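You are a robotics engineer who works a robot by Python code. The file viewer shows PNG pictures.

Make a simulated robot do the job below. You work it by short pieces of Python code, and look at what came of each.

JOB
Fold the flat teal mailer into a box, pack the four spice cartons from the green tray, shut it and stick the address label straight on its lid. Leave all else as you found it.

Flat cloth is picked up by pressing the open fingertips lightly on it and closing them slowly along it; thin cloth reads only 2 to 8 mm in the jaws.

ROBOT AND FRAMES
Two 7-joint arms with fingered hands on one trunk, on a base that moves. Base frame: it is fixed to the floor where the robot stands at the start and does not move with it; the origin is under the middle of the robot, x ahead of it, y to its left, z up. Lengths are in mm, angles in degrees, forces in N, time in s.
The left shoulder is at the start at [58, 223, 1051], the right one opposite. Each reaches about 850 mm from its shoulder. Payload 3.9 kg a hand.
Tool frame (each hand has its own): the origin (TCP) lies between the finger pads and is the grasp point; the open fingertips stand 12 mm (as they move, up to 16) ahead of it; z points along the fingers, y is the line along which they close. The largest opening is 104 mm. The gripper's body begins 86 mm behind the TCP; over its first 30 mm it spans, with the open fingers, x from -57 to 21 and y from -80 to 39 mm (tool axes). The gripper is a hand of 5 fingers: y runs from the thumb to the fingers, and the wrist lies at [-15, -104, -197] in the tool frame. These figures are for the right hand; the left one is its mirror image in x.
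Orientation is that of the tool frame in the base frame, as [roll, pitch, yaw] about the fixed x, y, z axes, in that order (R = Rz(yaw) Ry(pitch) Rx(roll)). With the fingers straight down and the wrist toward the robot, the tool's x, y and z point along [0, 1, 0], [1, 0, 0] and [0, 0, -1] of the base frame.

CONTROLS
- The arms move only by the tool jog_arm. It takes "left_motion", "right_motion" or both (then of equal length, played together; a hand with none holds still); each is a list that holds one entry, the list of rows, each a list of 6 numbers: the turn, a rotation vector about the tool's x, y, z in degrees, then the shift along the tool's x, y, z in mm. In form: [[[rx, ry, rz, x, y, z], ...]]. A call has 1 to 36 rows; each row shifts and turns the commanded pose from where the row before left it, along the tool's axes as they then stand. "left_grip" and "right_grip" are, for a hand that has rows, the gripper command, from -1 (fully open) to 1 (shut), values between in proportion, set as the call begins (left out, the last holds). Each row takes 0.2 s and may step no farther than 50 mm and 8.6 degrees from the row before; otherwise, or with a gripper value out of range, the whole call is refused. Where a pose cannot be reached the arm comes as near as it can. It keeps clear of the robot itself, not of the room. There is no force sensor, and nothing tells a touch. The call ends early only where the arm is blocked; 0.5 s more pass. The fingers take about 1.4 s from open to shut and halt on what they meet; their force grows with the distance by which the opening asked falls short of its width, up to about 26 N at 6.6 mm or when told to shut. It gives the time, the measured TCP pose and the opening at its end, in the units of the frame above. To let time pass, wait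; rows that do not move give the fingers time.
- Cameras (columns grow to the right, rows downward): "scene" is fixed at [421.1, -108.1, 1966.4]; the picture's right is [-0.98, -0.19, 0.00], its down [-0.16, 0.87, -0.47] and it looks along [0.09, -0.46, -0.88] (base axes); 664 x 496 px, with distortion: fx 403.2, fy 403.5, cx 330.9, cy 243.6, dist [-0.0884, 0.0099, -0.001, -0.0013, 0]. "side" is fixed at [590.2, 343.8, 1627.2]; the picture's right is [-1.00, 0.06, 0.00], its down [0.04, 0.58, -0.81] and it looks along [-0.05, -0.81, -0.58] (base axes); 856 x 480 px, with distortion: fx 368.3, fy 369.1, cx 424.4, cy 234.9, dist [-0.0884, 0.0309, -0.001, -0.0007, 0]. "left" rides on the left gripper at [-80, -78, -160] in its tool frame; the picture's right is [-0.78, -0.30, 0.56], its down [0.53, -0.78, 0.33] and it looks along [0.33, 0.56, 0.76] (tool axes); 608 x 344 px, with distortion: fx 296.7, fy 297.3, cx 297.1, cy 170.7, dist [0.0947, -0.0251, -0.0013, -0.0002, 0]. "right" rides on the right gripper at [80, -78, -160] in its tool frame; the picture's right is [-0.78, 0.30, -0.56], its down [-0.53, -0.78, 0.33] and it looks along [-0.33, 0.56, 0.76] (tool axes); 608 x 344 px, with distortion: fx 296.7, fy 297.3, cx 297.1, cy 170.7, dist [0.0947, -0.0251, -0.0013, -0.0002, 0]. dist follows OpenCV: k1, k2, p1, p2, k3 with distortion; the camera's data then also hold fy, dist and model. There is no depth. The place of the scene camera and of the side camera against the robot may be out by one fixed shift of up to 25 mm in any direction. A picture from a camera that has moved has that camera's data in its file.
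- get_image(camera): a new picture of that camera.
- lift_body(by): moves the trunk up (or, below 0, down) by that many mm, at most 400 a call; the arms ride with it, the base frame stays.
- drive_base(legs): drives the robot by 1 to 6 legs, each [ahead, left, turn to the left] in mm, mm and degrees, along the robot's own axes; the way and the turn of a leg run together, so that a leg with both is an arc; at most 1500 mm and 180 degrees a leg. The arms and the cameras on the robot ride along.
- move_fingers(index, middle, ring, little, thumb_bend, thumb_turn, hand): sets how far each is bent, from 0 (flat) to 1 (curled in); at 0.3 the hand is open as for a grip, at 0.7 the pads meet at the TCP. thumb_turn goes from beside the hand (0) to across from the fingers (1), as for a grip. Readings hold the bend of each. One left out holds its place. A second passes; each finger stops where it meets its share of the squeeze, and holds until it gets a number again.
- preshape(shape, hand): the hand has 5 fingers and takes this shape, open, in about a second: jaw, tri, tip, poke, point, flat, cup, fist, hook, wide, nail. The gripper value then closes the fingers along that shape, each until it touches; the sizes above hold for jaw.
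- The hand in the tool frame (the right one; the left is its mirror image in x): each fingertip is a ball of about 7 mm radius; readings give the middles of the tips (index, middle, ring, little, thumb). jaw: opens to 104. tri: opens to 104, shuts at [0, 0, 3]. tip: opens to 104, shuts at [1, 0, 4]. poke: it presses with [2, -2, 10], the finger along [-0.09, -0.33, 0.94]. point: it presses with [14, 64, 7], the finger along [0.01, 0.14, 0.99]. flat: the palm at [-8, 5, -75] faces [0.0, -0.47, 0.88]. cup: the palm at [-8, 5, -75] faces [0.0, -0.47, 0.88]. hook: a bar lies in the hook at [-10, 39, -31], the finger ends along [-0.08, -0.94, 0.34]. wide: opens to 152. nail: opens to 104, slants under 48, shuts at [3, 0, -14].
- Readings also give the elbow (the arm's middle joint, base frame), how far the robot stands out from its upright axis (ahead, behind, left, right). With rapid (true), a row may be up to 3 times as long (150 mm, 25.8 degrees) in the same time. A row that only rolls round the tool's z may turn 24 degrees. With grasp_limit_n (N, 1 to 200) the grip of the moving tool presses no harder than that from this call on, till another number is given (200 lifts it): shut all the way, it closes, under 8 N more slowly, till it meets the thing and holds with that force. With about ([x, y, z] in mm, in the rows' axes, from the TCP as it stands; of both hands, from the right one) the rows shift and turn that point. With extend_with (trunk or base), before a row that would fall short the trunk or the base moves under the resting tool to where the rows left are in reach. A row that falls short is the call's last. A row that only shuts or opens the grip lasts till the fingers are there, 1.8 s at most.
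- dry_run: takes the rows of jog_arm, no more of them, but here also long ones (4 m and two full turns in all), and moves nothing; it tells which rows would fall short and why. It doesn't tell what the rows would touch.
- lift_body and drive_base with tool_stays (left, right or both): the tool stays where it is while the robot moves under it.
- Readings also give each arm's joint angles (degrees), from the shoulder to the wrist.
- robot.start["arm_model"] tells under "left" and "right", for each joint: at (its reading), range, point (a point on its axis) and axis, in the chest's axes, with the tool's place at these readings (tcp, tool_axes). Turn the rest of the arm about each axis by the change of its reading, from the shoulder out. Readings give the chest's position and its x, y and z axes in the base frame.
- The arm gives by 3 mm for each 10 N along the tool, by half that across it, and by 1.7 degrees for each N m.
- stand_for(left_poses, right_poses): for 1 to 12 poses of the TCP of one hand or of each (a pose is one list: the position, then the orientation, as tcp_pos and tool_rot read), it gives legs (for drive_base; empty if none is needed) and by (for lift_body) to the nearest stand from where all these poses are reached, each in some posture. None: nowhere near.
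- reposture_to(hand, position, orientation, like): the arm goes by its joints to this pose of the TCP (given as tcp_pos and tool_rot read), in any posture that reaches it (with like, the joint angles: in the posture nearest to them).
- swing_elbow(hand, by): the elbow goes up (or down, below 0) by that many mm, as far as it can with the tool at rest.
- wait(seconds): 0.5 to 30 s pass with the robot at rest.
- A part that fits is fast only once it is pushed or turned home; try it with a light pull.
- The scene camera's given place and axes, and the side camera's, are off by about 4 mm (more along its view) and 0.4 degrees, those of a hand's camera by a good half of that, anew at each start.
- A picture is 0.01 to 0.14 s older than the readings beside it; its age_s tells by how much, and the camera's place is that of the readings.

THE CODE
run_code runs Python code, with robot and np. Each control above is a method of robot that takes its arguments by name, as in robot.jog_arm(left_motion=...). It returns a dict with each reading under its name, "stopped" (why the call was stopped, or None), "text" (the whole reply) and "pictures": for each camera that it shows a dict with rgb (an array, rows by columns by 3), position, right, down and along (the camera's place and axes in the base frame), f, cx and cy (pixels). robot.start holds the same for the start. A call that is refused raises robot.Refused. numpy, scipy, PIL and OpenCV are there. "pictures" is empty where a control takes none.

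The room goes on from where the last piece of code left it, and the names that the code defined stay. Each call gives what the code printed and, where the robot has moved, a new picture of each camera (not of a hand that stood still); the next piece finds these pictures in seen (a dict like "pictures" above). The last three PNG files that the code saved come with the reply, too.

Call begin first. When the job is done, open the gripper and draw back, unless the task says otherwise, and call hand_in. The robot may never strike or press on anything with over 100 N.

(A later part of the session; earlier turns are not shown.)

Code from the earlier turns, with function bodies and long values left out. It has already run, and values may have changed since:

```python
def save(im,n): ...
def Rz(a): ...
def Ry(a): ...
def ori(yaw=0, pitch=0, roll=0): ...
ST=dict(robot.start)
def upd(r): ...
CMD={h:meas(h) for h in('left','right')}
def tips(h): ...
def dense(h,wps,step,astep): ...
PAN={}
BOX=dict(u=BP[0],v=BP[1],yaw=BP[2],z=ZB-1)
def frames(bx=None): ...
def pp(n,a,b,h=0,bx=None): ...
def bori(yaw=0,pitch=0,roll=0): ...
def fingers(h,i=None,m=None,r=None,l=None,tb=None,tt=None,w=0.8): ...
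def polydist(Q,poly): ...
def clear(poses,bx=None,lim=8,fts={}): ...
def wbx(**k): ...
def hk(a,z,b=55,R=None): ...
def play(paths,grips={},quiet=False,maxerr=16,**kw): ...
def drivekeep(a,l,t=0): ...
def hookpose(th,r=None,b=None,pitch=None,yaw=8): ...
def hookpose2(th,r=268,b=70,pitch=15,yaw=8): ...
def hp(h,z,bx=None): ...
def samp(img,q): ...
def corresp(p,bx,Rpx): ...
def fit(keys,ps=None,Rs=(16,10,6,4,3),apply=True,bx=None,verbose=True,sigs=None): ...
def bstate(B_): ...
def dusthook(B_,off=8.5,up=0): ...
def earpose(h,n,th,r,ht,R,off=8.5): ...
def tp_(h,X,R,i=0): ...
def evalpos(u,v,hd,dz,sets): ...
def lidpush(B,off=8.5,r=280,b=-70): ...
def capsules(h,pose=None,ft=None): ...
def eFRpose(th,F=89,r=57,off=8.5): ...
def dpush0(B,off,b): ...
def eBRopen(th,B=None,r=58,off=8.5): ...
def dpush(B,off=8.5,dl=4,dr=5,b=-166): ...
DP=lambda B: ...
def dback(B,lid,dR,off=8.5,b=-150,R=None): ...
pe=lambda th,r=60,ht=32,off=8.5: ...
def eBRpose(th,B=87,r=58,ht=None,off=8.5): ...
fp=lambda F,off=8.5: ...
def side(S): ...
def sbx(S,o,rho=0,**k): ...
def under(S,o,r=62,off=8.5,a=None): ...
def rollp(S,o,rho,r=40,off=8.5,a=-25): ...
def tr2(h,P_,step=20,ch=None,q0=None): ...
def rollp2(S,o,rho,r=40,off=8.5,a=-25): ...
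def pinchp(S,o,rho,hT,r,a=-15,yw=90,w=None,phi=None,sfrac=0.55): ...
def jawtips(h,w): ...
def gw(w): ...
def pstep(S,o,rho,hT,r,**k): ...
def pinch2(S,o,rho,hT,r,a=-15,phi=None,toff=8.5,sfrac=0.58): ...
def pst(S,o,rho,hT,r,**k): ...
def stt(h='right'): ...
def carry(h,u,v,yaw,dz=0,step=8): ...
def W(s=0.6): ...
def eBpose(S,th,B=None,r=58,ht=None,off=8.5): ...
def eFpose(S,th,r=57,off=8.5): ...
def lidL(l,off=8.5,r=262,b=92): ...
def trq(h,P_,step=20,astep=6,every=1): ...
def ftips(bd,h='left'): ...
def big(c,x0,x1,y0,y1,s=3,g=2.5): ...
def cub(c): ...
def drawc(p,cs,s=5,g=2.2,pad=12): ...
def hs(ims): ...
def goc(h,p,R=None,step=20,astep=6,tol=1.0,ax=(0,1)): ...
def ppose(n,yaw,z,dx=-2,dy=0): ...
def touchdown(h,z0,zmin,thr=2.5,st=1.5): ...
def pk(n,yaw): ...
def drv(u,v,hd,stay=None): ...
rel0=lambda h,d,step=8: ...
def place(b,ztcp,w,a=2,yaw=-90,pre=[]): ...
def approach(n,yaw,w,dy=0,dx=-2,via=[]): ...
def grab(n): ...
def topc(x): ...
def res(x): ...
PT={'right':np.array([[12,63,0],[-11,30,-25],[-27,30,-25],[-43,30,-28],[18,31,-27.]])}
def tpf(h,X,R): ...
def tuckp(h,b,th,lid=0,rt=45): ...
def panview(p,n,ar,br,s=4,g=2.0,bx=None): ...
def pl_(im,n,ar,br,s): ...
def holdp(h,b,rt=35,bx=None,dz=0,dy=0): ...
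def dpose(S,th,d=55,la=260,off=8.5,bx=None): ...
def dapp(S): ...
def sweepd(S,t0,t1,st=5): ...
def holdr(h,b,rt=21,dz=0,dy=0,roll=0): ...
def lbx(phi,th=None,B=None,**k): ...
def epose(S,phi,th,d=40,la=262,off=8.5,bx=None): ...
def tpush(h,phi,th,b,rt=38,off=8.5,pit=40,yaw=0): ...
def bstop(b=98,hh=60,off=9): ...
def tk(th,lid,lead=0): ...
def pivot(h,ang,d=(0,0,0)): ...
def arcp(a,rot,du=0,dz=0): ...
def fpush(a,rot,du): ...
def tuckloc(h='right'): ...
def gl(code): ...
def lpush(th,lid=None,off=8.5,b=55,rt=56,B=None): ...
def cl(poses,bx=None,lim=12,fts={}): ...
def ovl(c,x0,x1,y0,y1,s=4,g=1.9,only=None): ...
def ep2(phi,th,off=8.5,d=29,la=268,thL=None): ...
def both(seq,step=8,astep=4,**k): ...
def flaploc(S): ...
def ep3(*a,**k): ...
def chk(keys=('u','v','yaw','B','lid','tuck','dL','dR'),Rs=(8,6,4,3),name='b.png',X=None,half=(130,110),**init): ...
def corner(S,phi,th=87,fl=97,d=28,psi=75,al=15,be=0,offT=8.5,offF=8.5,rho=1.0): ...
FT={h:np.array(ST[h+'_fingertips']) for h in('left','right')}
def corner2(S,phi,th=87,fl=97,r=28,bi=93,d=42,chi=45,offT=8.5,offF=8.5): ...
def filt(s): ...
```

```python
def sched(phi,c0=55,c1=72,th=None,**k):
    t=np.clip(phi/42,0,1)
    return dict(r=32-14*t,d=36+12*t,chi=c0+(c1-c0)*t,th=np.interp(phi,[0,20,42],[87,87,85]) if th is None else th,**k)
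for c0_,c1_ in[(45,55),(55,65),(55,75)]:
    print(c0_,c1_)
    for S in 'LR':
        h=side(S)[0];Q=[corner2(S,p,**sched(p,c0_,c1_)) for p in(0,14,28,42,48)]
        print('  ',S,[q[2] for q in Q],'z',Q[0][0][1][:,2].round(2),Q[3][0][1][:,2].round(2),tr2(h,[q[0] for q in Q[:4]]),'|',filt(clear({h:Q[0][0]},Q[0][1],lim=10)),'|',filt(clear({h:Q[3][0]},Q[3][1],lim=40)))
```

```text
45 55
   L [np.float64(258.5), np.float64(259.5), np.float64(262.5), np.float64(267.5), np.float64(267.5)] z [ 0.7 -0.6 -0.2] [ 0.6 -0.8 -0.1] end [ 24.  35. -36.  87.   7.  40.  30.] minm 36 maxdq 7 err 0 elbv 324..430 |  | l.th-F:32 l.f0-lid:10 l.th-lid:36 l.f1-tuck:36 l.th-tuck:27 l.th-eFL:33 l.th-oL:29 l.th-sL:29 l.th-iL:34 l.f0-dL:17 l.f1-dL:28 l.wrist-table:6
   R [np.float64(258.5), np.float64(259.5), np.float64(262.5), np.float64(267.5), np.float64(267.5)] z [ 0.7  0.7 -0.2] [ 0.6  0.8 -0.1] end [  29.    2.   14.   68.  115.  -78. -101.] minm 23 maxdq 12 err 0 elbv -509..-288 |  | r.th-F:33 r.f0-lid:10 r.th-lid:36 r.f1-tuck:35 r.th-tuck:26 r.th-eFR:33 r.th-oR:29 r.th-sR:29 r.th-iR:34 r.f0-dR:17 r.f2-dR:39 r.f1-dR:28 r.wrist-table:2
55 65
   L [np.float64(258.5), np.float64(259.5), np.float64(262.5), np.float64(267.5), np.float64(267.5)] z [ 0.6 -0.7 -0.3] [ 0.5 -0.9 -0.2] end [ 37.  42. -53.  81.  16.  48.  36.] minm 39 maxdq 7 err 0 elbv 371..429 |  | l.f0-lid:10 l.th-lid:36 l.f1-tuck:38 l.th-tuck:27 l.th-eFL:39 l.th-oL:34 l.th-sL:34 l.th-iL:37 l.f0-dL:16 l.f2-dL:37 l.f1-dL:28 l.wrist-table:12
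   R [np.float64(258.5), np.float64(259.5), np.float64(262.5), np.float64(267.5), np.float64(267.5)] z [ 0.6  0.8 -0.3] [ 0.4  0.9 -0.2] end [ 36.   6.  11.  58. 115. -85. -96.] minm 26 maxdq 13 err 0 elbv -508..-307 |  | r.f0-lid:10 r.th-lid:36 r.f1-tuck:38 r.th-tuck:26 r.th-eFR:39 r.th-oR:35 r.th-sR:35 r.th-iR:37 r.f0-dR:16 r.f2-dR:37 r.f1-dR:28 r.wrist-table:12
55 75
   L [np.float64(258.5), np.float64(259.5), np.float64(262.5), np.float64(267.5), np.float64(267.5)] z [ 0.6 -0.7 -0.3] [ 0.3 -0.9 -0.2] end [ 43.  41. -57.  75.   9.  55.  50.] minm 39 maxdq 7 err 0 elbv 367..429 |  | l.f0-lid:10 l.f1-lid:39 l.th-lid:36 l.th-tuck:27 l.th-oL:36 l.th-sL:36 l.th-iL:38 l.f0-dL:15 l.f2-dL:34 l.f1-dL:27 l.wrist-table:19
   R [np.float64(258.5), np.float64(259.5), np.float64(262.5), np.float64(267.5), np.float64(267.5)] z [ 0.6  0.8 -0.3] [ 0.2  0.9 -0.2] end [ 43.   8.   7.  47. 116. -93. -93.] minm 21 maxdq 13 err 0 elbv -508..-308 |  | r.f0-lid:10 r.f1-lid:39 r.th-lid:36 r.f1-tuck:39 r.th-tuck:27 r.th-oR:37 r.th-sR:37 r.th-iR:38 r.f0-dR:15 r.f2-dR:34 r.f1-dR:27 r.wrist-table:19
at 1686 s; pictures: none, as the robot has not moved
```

```python
from scipy.optimize import brentq
def fline(h):
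    sg=1 if h=='right' else -1
    K=np.array([[10,56,-42],[12,61,-20],[14,63,0.]])*[sg,1,1]
    return np.vstack([np.linspace(K[0],K[1],12),np.linspace(K[1],K[2],11)[1:]])
def corner3(S,phi,pit=25,rol=35,psi=0,rho=0.7,fl=97,la=288,gap=0,offF=8.5,th=78):
    h,sg=side(S);bx=lbx(phi,th,**{'d'+S:fl});F=frames(bx)
    R=Rz(bx['yaw'])@Ry(-phi*rho-pit)@ori(sg*psi,0,-sg*rol)
    Rl,tl=F['lid'];Rd,td=F['d'+S];FL=fline(h)
    def pos(n):
        # tip at lid coords (la,b,-n); b from thumb constraint
        def g(b):
            p=Rl@np.array([la,b,-n])+tl-R@FT[h][0];return p,((p+R@FT[h][4]-td)@Rd)
        a,b=g(sg*80)[1][2],g(sg*100)[1][2];bb=sg*(80+20*(-offF-a)/(b-a));return g(bb)+(bb,)
    def dist(n):
        p=pos(n)[0];Q=p+FL@R.T
        d=np.minimum(polydist((Q-tl)@Rl,PAN['lid']['poly']),polydist((Q-F['tuck'][1])@F['tuck'][0],PAN['tuck']['poly']))
        return d
    n=60
    while n>0 and dist(n).min()>9.2+gap: n-=0.25
    p,x,bb=pos(n);i=dist(n).argmin()
    return (p,R),bx,dict(tb=round(sg*bb),n=round(n),at=int((21-i)*2),bc=round(sg*((p+R@FL[i]-tl)@Rl)[1]),la=round(x[0]),d=round(sg*x[1]-110))
for pit,rol,psi,rho in[(25,30,-25,.6),(25,20,-25,.6),(25,25,-35,.6),(35,25,-30,.45),(25,30,25,.6),(25,20,25,.6)]:
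    print(pit,rol,psi,rho)
    for S in 'LR':
        h=side(S)[0];Q=[corner3(S,p,pit,rol,psi,rho) for p in(0,22,44)]
        if S=='L': print('   ',[q[2] for q in Q[::2]],Q[0][0][1][:,1].round(2),Q[0][0][1][:,2].round(2))
        print('  ',S,tr2(h,[q[0] for q in Q]),'|',filt(clear({h:Q[0][0]},Q[0][1],lim=10)),'|',filt(clear({h:Q[2][0]},Q[2][1],lim=25)))
```

```text
25 30 -25 0.6
    [{'tb': 80, 'n': 13, 'at': 22, 'bc': 93, 'la': 266, 'd': 27}, {'tb': 79, 'n': 9, 'at': 0, 'bc': 79, 'la': 280, 'd': 36}] [ 0.8 -0.4  0.4] [ 0.2 -0.5 -0.9]
   L end [ 30.  46. -39. 118.  14. -27.  39.] minm 25 maxdq 8 err 0 elbv 369..418 | l.f0-lid:0 | l.f0-lid:0 l.f1-lid:23 l.th-lid:24 l.f1-tuck:21 l.th-tuck:13 l.f0-dL:14 l.f1-dL:20
   R end [ 30.  39. -27. 104.  78. -29. -28.] minm 40 maxdq 11 err 0 elbv -500..-441 | r.f0-lid:0 | r.f0-lid:0 r.f1-lid:23 r.th-lid:24 r.f1-tuck:21 r.th-tuck:13 r.f0-dR:15 r.f1-dR:20
25 20 -25 0.6
    [{'tb': 80, 'n': 14, 'at': 22, 'bc': 90, 'la': 268, 'd': 27}, {'tb': 79, 'n': 10, 'at': 16, 'bc': 86, 'la': 282, 'd': 36}] [ 0.8 -0.4  0.4] [ 0.3 -0.3 -0.9]
   L end [ 32.  45. -45. 122.  -4. -39.  49.] minm 21 maxdq 9 err 0 elbv 366..419 | l.f0-lid:0 | l.f0-lid:0 l.f1-lid:23 l.th-lid:24 l.f1-tuck:17 l.th-tuck:9 l.f0-dL:17 l.f1-dL:21
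   R end [ 35.  46. -39. 110.  40. -20.   9.] minm 33 maxdq 10 err 0 elbv -503..-459 | r.f0-lid:0 | r.f0-lid:0 r.f1-lid:22 r.th-lid:24 r.f1-tuck:17 r.th-tuck:9 r.f0-dR:17 r.f1-dR:21
25 25 -35 0.6
    [{'tb': 73, 'n': 12, 'at': 18, 'bc': 82, 'la': 270, 'd': 22}, {'tb': 73, 'n': 9, 'at': 0, 'bc': 73, 'la': 282, 'd': 29}] [ 0.8 -0.5  0.3] [ 0.2 -0.3 -0.9]
   L end [ 38.  48. -44. 119.  22. -33.  28.] minm 25 maxdq 9 err 0 elbv 357..419 | l.f0-lid:0 | l.f0-lid:0 l.f1-lid:15 l.th-lid:18 l.f1-tuck:17 l.th-tuck:11 l.f0-dL:22 l.f1-dL:17
   R end [ 36.  41. -31. 104.  74. -33. -29.] minm 39 maxdq 11 err 0 elbv -499..-433 | r.f0-lid:0 | r.f0-lid:0 r.f1-lid:15 r.th-lid:17 r.f1-tuck:16 r.th-tuck:10 r.f0-dR:23 r.f1-dR:16
35 25 -30 0.45
    [{'tb': 78, 'n': 16, 'at': 24, 'bc': 90, 'la': 262, 'd': 17}, {'tb': 76, 'n': 9, 'at': 0, 'bc': 76, 'la': 279, 'd': 32}] [ 0.7 -0.5  0.5] [ 0.4 -0.3 -0.9]
   L end [ 30.  44. -39. 119.  10. -30.  33.] minm 24 maxdq 7 err 0 elbv 369..421 | l.f0-lid:0 l.th-lid:6 | l.f0-lid:0 l.f1-lid:20 l.th-lid:21 l.f1-tuck:18 l.th-tuck:13 l.f0-dL:19 l.f1-dL:18
   R end [ 32.  41. -31. 105.  72. -25. -28.] minm 38 maxdq 11 err 0 elbv -502..-441 | r.f0-lid:0 r.th-lid:6 | r.f0-lid:0 r.f1-lid:19 r.th-lid:20 r.f1-tuck:18 r.th-tuck:12 r.f0-dR:19 r.f1-dR:18
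25 30 25 0.6
    [{'tb': 126, 'n': 0, 'at': 0, 'bc': 126, 'la': 262, 'd': 50}, {'tb': 125, 'n': 0, 'at': 0, 'bc': 125, 'la': 279, 'd': 55}] [0.8 0.5 0.4] [ 0.6 -0.4 -0.7]
   L end [  4.  12. -27. 116. -60. -34. 100.] minm 23 maxdq 13 err 0 elbv 234..426 | l.f0-lid:5 l.f0-dL:5 | l.f0-lid:4 l.th-tuck:13 l.f0-dL:4
   R end [  7.  15. -17. 112. -23. -15.  74.] minm 29 maxdq 13 err 0 elbv -514..-349 | r.f0-lid:6 r.f0-dR:6 | r.f0-lid:5 r.th-tuck:13 r.f0-dR:5
25 20 25 0.6
    [{'tb': 125, 'n': 0, 'at': 0, 'bc': 125, 'la': 264, 'd': 50}, {'tb': 125, 'n': 0, 'at': 0, 'bc': 125, 'la': 281, 'd': 55}] [0.8 0.5 0.4] [ 0.5 -0.3 -0.8]
   L end [ 10.  14. -35. 118. -58. -52.  93.] minm 23 maxdq 12 err 0 elbv 231..424 | l.f0-lid:5 l.f0-dL:5 | l.f0-lid:4 l.f1-tuck:23 l.th-tuck:8 l.f0-dL:4
   R end [ 10.  18. -24. 116. -35. -31.  81.] minm 26 maxdq 13 err 0 elbv -514..-363 | r.f0-lid:5 r.f0-dR:5 | r.f0-lid:5 r.f1-tuck:23 r.th-tuck:8 r.f0-dR:5
at 1686 s; pictures: none, as the robot has not moved
```

```python
BX0=dict(BOX)
def c3(phi,fl=95,flL=None,gap=0,out=0,du=0,verbose=False):
    s=dict(BOX);BOX.update(BX0);Q={}
    try:
        for S in 'LR':
            h,sg=side(S);(p,R),bx,info=corner3(S,phi,27,28,-20,0.68,fl=fl if (S=='R' or flL is None) else flL,la=np.interp(phi,[0,44],[286,277]),gap=gap)
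            Q[h]=(p+Rz(BOX['yaw'])@[du,sg*out,0],R)
        if verbose: print(phi,info,filt(clear(Q,lbx(phi,78,dL=fl,dR=fl),lim=14)))
    finally: BOX.update(s)
    return Q
for p in (0,10,20,30,40,48): c3(p,verbose=True)
A0=c3(0,out=60,du=8);A1=c3(0,out=20,du=6)
for h in A0: print(tr2(h,[A0[h],A1[h]]+[c3(p)[h] for p in(0,20,48)]))
for Q in (A0,A1): print(clear(Q,lim=14))
both([A0],step=15);both([A1],step=6)
def thumbloc(S):
    h,sg=side(S);R_,t_=frames()['d'+S];x=(tips(h)[4]-t_)@R_;Rl,tl=frames()['lid'];y=(tips(h)[0]-tl)@Rl
    return 'th(%d,%d,%.1f) idx(%d,%d,%.1f)'%(x[0],sg*x[1]-110,x[2],*y)
flaploc=thumbloc
chk(keys=('u','v','yaw','B','lid','tuck','dL','dR'),Rs=(4,3))
```

```text
0 {'tb': 86, 'n': 16, 'at': 26, 'bc': 100, 'la': 262, 'd': 26} l.f0-lid:0 l.f0-dL:8 r.f0-lid:0 r.f0-dR:8 HANDS f0-f0:154
10 {'tb': 85, 'n': 16, 'at': 28, 'bc': 101, 'la': 262, 'd': 28} l.f0-lid:0 l.f0-dL:8 r.f0-lid:0 r.f0-dR:8 HANDS f0-f0:154
20 {'tb': 85, 'n': 16, 'at': 30, 'bc': 102, 'la': 263, 'd': 29} l.f0-lid:0 l.f0-dL:7 r.f0-lid:1 r.f0-dR:8 HANDS f0-f0:154
30 {'tb': 85, 'n': 15, 'at': 30, 'bc': 102, 'la': 263, 'd': 31} l.f0-lid:0 l.f0-dL:7 r.f0-lid:1 r.f0-dR:7 HANDS f0-f0:154
40 {'tb': 85, 'n': 14, 'at': 32, 'bc': 103, 'la': 264, 'd': 33} l.f0-lid:0 l.f0-dL:6 r.f0-lid:1 r.f0-dR:6 HANDS f0-f0:153
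48 {'tb': 85, 'n': 13, 'at': 32, 'bc': 103, 'la': 265, 'd': 34} l.f0-lid:0 l.f0-dL:6 r.f0-lid:1 r.f0-dR:6 HANDS f0-f0:153
end [ 19.  36. -31. 115.  -6. -19.  43.] minm 29 maxdq 8 err 0 elbv 357..423
end [ 25.  36. -27. 101.  90. -16. -48.] minm 42 maxdq 24 err 0 elbv -502..-445
HANDS f0-f0:274
l.f0-lid:6 l.f0-tuck:8 l.f0-dL:6 l.th-dL:5 r.f0-lid:6 r.f0-tuck:9 r.f0-dR:7 r.th-dR:7 HANDS f0-f0:194
left tcp [633.1  94.5 963.8] err [ 1.5  2.1 -0.1] aerr [-0.2 -0.4 -0.1] w 43.0 elb [ 258.  410. 1038.] q [ 66  52 -58  96  65 -35  28]
right tcp [ 647.2 -263.9  963.2] err [ 2.   0.9 -0.7] aerr [-0.2  0.  -0. ] w 43.5 elb [ 230. -493. 1046.] q [ 72  42 -60  74  98 -39 -13]
left tcp [630.6  54.2 963.1] err [-0.4  1.9 -0.8] aerr [-0.2 -0.1 -0.1] w 43.0 elb [ 277.  391. 1028.] q [ 66  47 -58  97  56 -38  35]
right tcp [ 641.3 -224.8  962.6] err [-0.4  0.2 -1.3] aerr [-0.2  0.  -0. ] w 43.5 elb [ 240. -486. 1050.] q [ 74  41 -64  78  92 -36  -3]
fit u=585.7(0.8) v=-89.7(0.5) yaw=2.3(0.3) B=93.8(1.5) lid=-5.9(2.3) tuck=78.8(1.0) dL=72.0(1.0) dR=76.1(1.6) n 827 med 0.83
phi -2.1 L th(260,29,-21.2) idx(285,108,-20.5) R th(260,27,-18.9) idx(285,-104,-20.5)
at 1690 s; pictures: scene, right, left, side, b.png
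```

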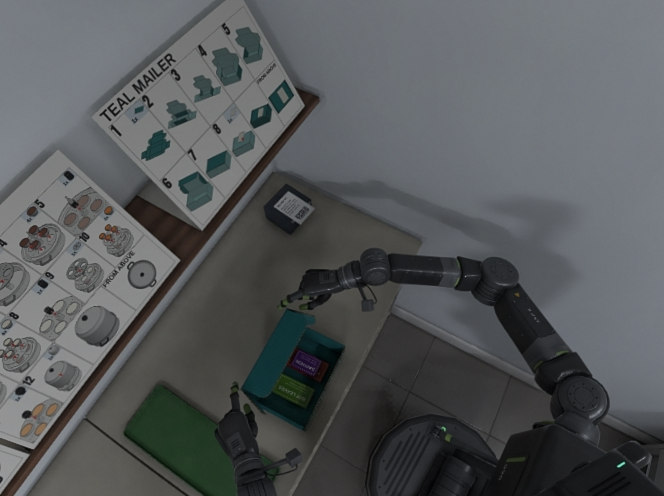

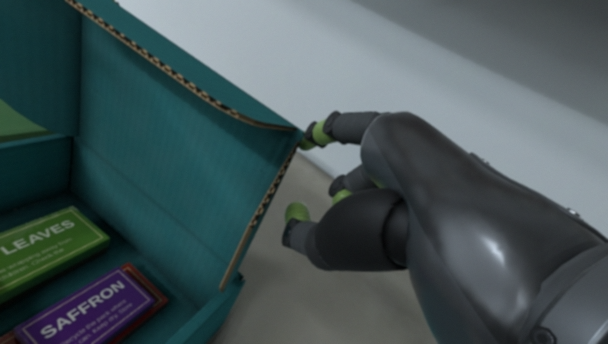

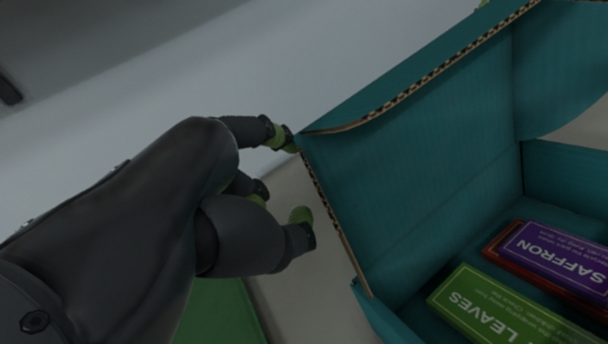

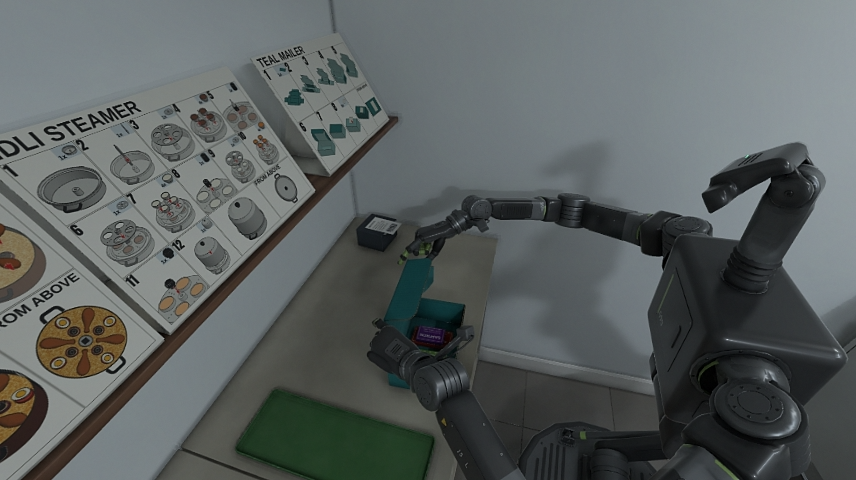

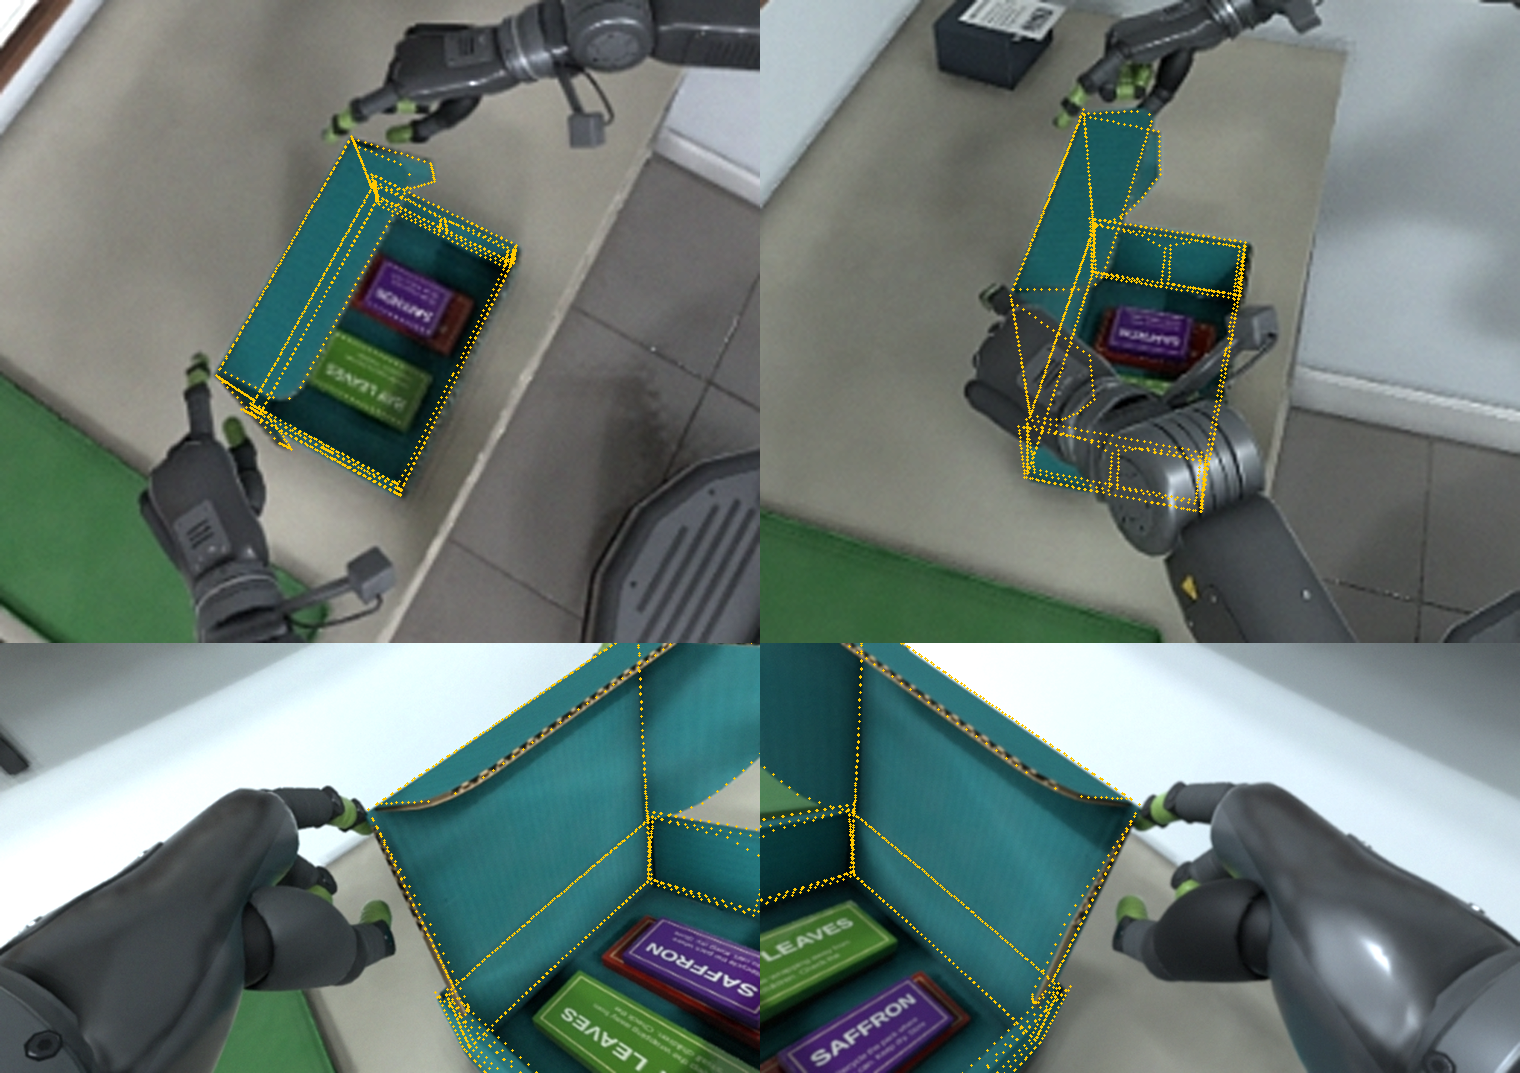

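```python
OFF={'left':np.array([0,-2.5,0.]),'right':np.array([0,0,0.])}
def c4(*a,**k):
    Q=c3(*a,**k);return {h:(Q[h][0]+OFF[h],Q[h][1]) for h in Q}
both([c4(0,out=10,du=4),c4(0,du=2)],step=3,quiet=True)
both([c4(p) for p in(3,6,10)],step=3)
chk(keys=('u','v','yaw','lid','tuck','dL','dR'),Rs=(10,6,4,3),u=579,v=-88.5,B=87,lid=12,dL=94,dR=94,F=89)
```

```text
left tcp [606.1  30.9 955.7] err [ 0.6  2.2 -1.8] aerr [-0.1 -0.  -0.2] w 54.3 elb [ 262.  390. 1005.] q [ 59  47 -56 105  38 -37  46]
right tcp [ 616.6 -206.4  956.9] err [ 1.9 -0.6 -0.6] aerr [-0.2 -0.1 -0.2] w 48.8 elb [ 215. -505. 1037.] q [ 70  45 -65  90  79 -26   6]
fit u=557.9(0.7) v=-101.8(0.4) yaw=8.1(0.4) lid=8.7(0.4) tuck=76.2(1.0) dL=74.2(1.2) dR=94.3(1.1) n 784 med 0.85
phi 5.7 L th(249,14,-11.3) idx(279,86,-37.3) R th(257,26,-6.5) idx(283,-83,-22.4)
at 1696 s; pictures: scene, right, left, side, b.png
```

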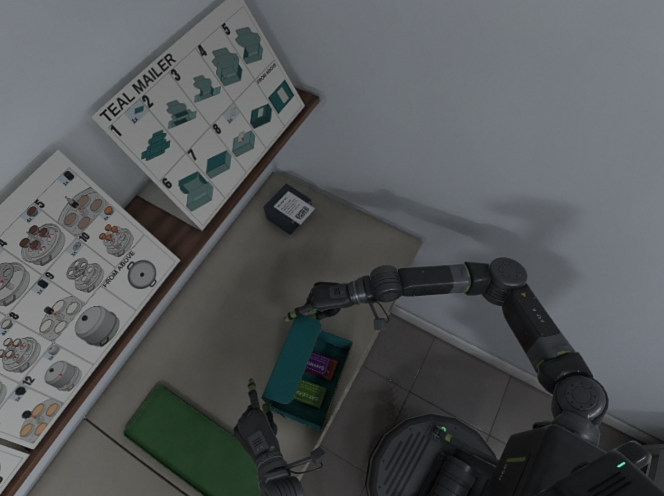

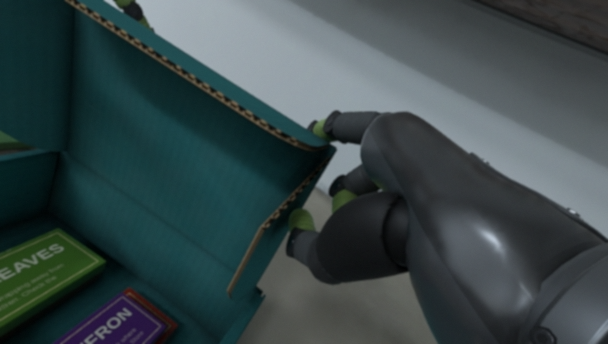

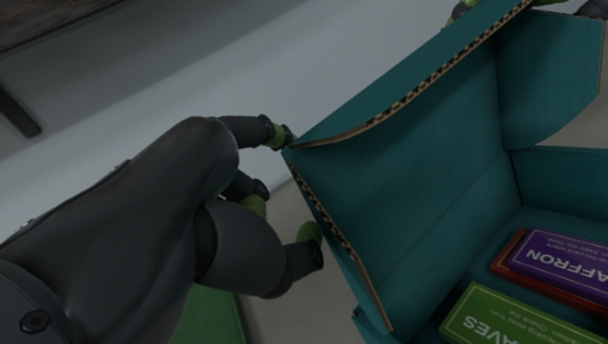

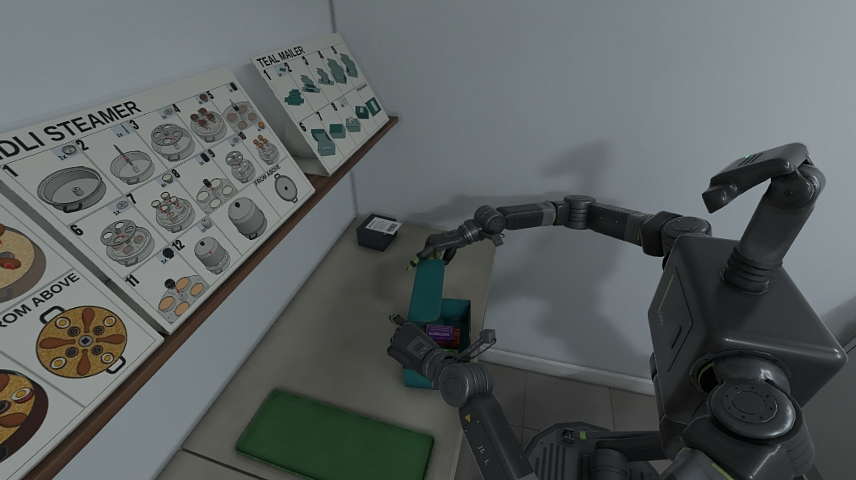

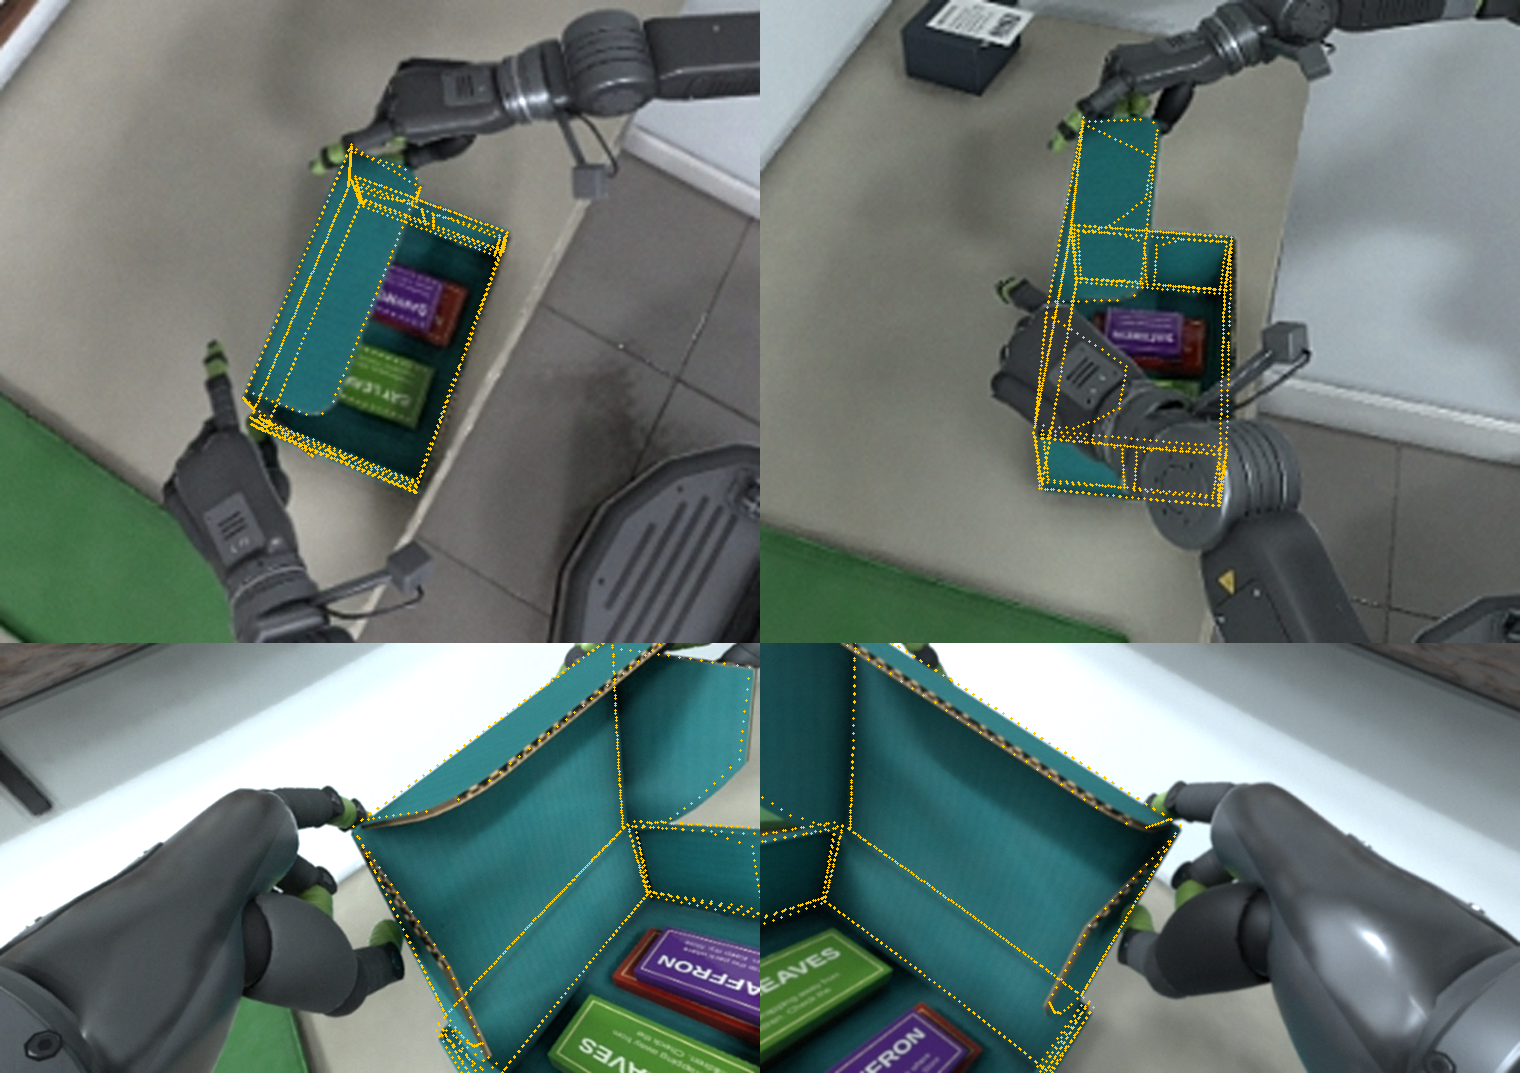

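```python
for h in('left','right'): print(h,ST[h+'_fingertips'],ST[h+'_bend'])
print(clear({'left':None,'right':None},lim=14))
save(np.vstack([np.hstack([big('left',190,390,100,300,4,2.2),big('right',220,420,100,300,4,2.0)]),np.hstack([big('scene',220,320,360,460,8,2.4),big('scene',270,370,270,370,8,2.4)])]),'a.png')
save(np.hstack([big('side',375,455,295,375,10,2.0),big('side',395,475,215,295,10,2.0)]),'b.png')
```

```text
left [[-14.3, 62.8, 0.4], [10.3, -7.2, -58.2], [24.7, -10.2, -62.5], [36.5, -9.8, -66.0], [-4.1, -4.7, -2.8]] [0.29, 1.0, 1.0, 1.0, 0.66, 1.0]
right [[13.8, 63.9, -0.2], [-10.0, -7.3, -57.6], [-25.2, -9.4, -62.9], [-36.6, -9.9, -66.6], [-0.9, 2.4, -6.2]] [0.28, 1.0, 1.0, 1.0, 0.72, 1.0]
l.th-lid:5 l.th-dL:-1 r.f0-lid:2 r.f0-tuck:2 r.f0-dR:11 r.f1-dR:12 r.th-dR:-6 HANDS f0-f0:154
at 1696 s; pictures: a.png, b.png
```

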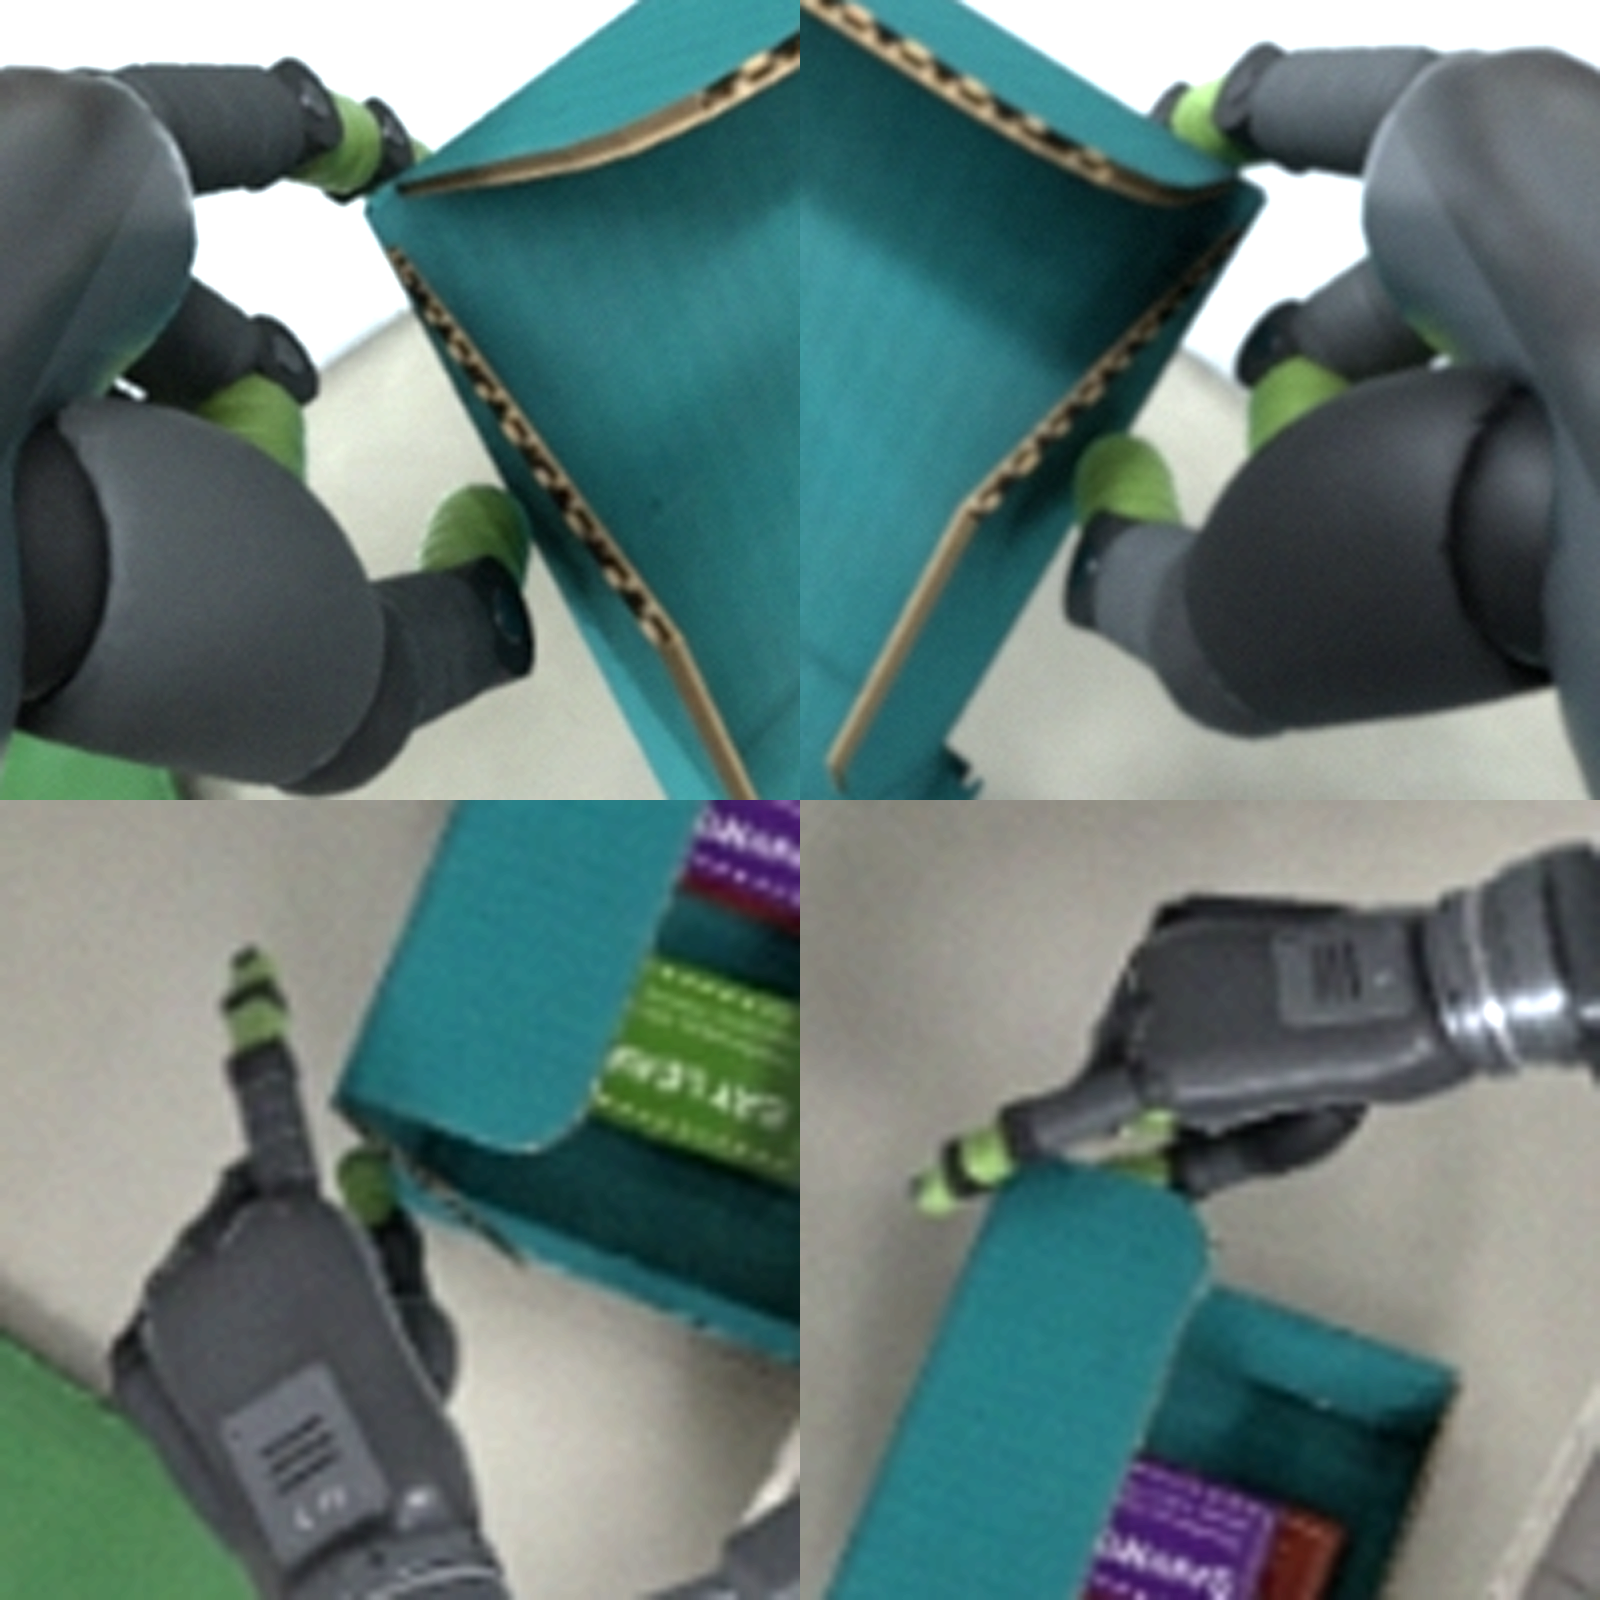

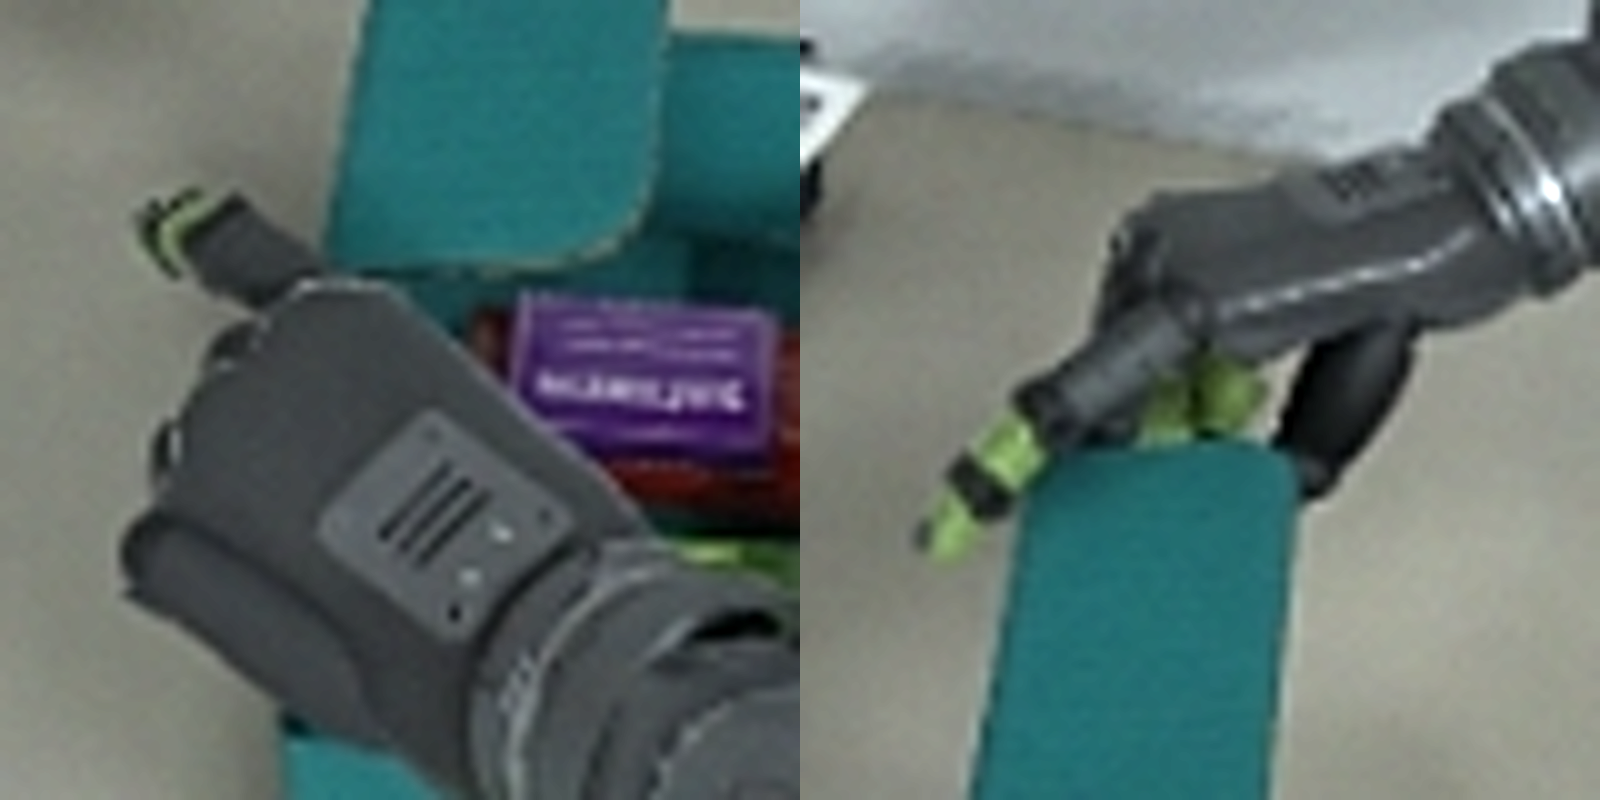

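```python
Q0={h:CMD[h] for h in('left','right')}
sh=lambda Q,dl,dr:{'left':(Q['left'][0]+dl,Q['left'][1]),'right':(Q['right'][0]+dr,Q['right'][1])}
both([sh(Q0,[0,8,0],[5,-8,2]),sh(Q0,[0,20,0],[16,-22,5]),sh(Q0,[0,70,10],[20,-75,15])],step=5,quiet=True)
for h in Q0:
    upd(robot.preshape(shape='point',hand=h))
W(0.5)
print(ST['left_fingertips'],ST['right_fingertips'])
Q={'left':(np.array([540,130,990.]),bori(-12,0,-34)),'right':(np.array([560,-320,990.]),bori(-2,3,34))}
for h in Q: print(tr2(h,[Q[h]]))
both([Q],step=20)
chk(keys=('u','v','yaw','B','lid','tuck','dL','dR'),Rs=(8,6,4,3),B=85.5,lid=4.5,dL=72,dR=75,F=89)
```

```text
[[-14.3, 62.8, 0.4], [10.3, -7.2, -58.2], [24.7, -10.2, -62.5], [36.5, -9.8, -66.0], [-17.2, 30.5, -27.2]] [[14.0, 63.5, -0.5], [-10.0, -7.3, -57.6], [-25.2, -9.4, -62.9], [-36.6, -9.9, -66.6], [18.1, 29.8, -26.8]]
end [ 66.  62. -52. 108.  78. -58.  53.] minm 35 maxdq 6 err 0 elbv 433..449
end [ 64.  52. -42.  87.  87. -64.  25.] minm 51 maxdq 11 err 0 elbv -528..-503
left tcp [541.2 131.8 989.2] err [ 1.2  1.8 -0.8] aerr [-0.1  0.1 -0.2] w 0.1 elb [ 215.  450. 1072.] q [ 69  64 -55 107  80 -56  52]
right tcp [ 561.2 -319.9  990.1] err [1.2 0.1 0.1] aerr [-0.4 -0.1 -0.1] w 0.0 elb [ 176. -550. 1092.] q [ 80  58 -67  88  98 -52  25]
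fit u=554.0(0.4) v=-101.1(0.4) yaw=8.1(0.2) B=85.8(0.9) lid=4.6(1.3) tuck=78.5(1.7) dL=73.5(1.8) dR=74.5(1.0) n 1249 med 0.92
phi 0.4 L th(312,62,-103.5) idx(288,207,1.7) R th(315,102,-85.0) idx(292,-210,40.7)
at 1705 s; pictures: scene, right, left, side, b.png
```

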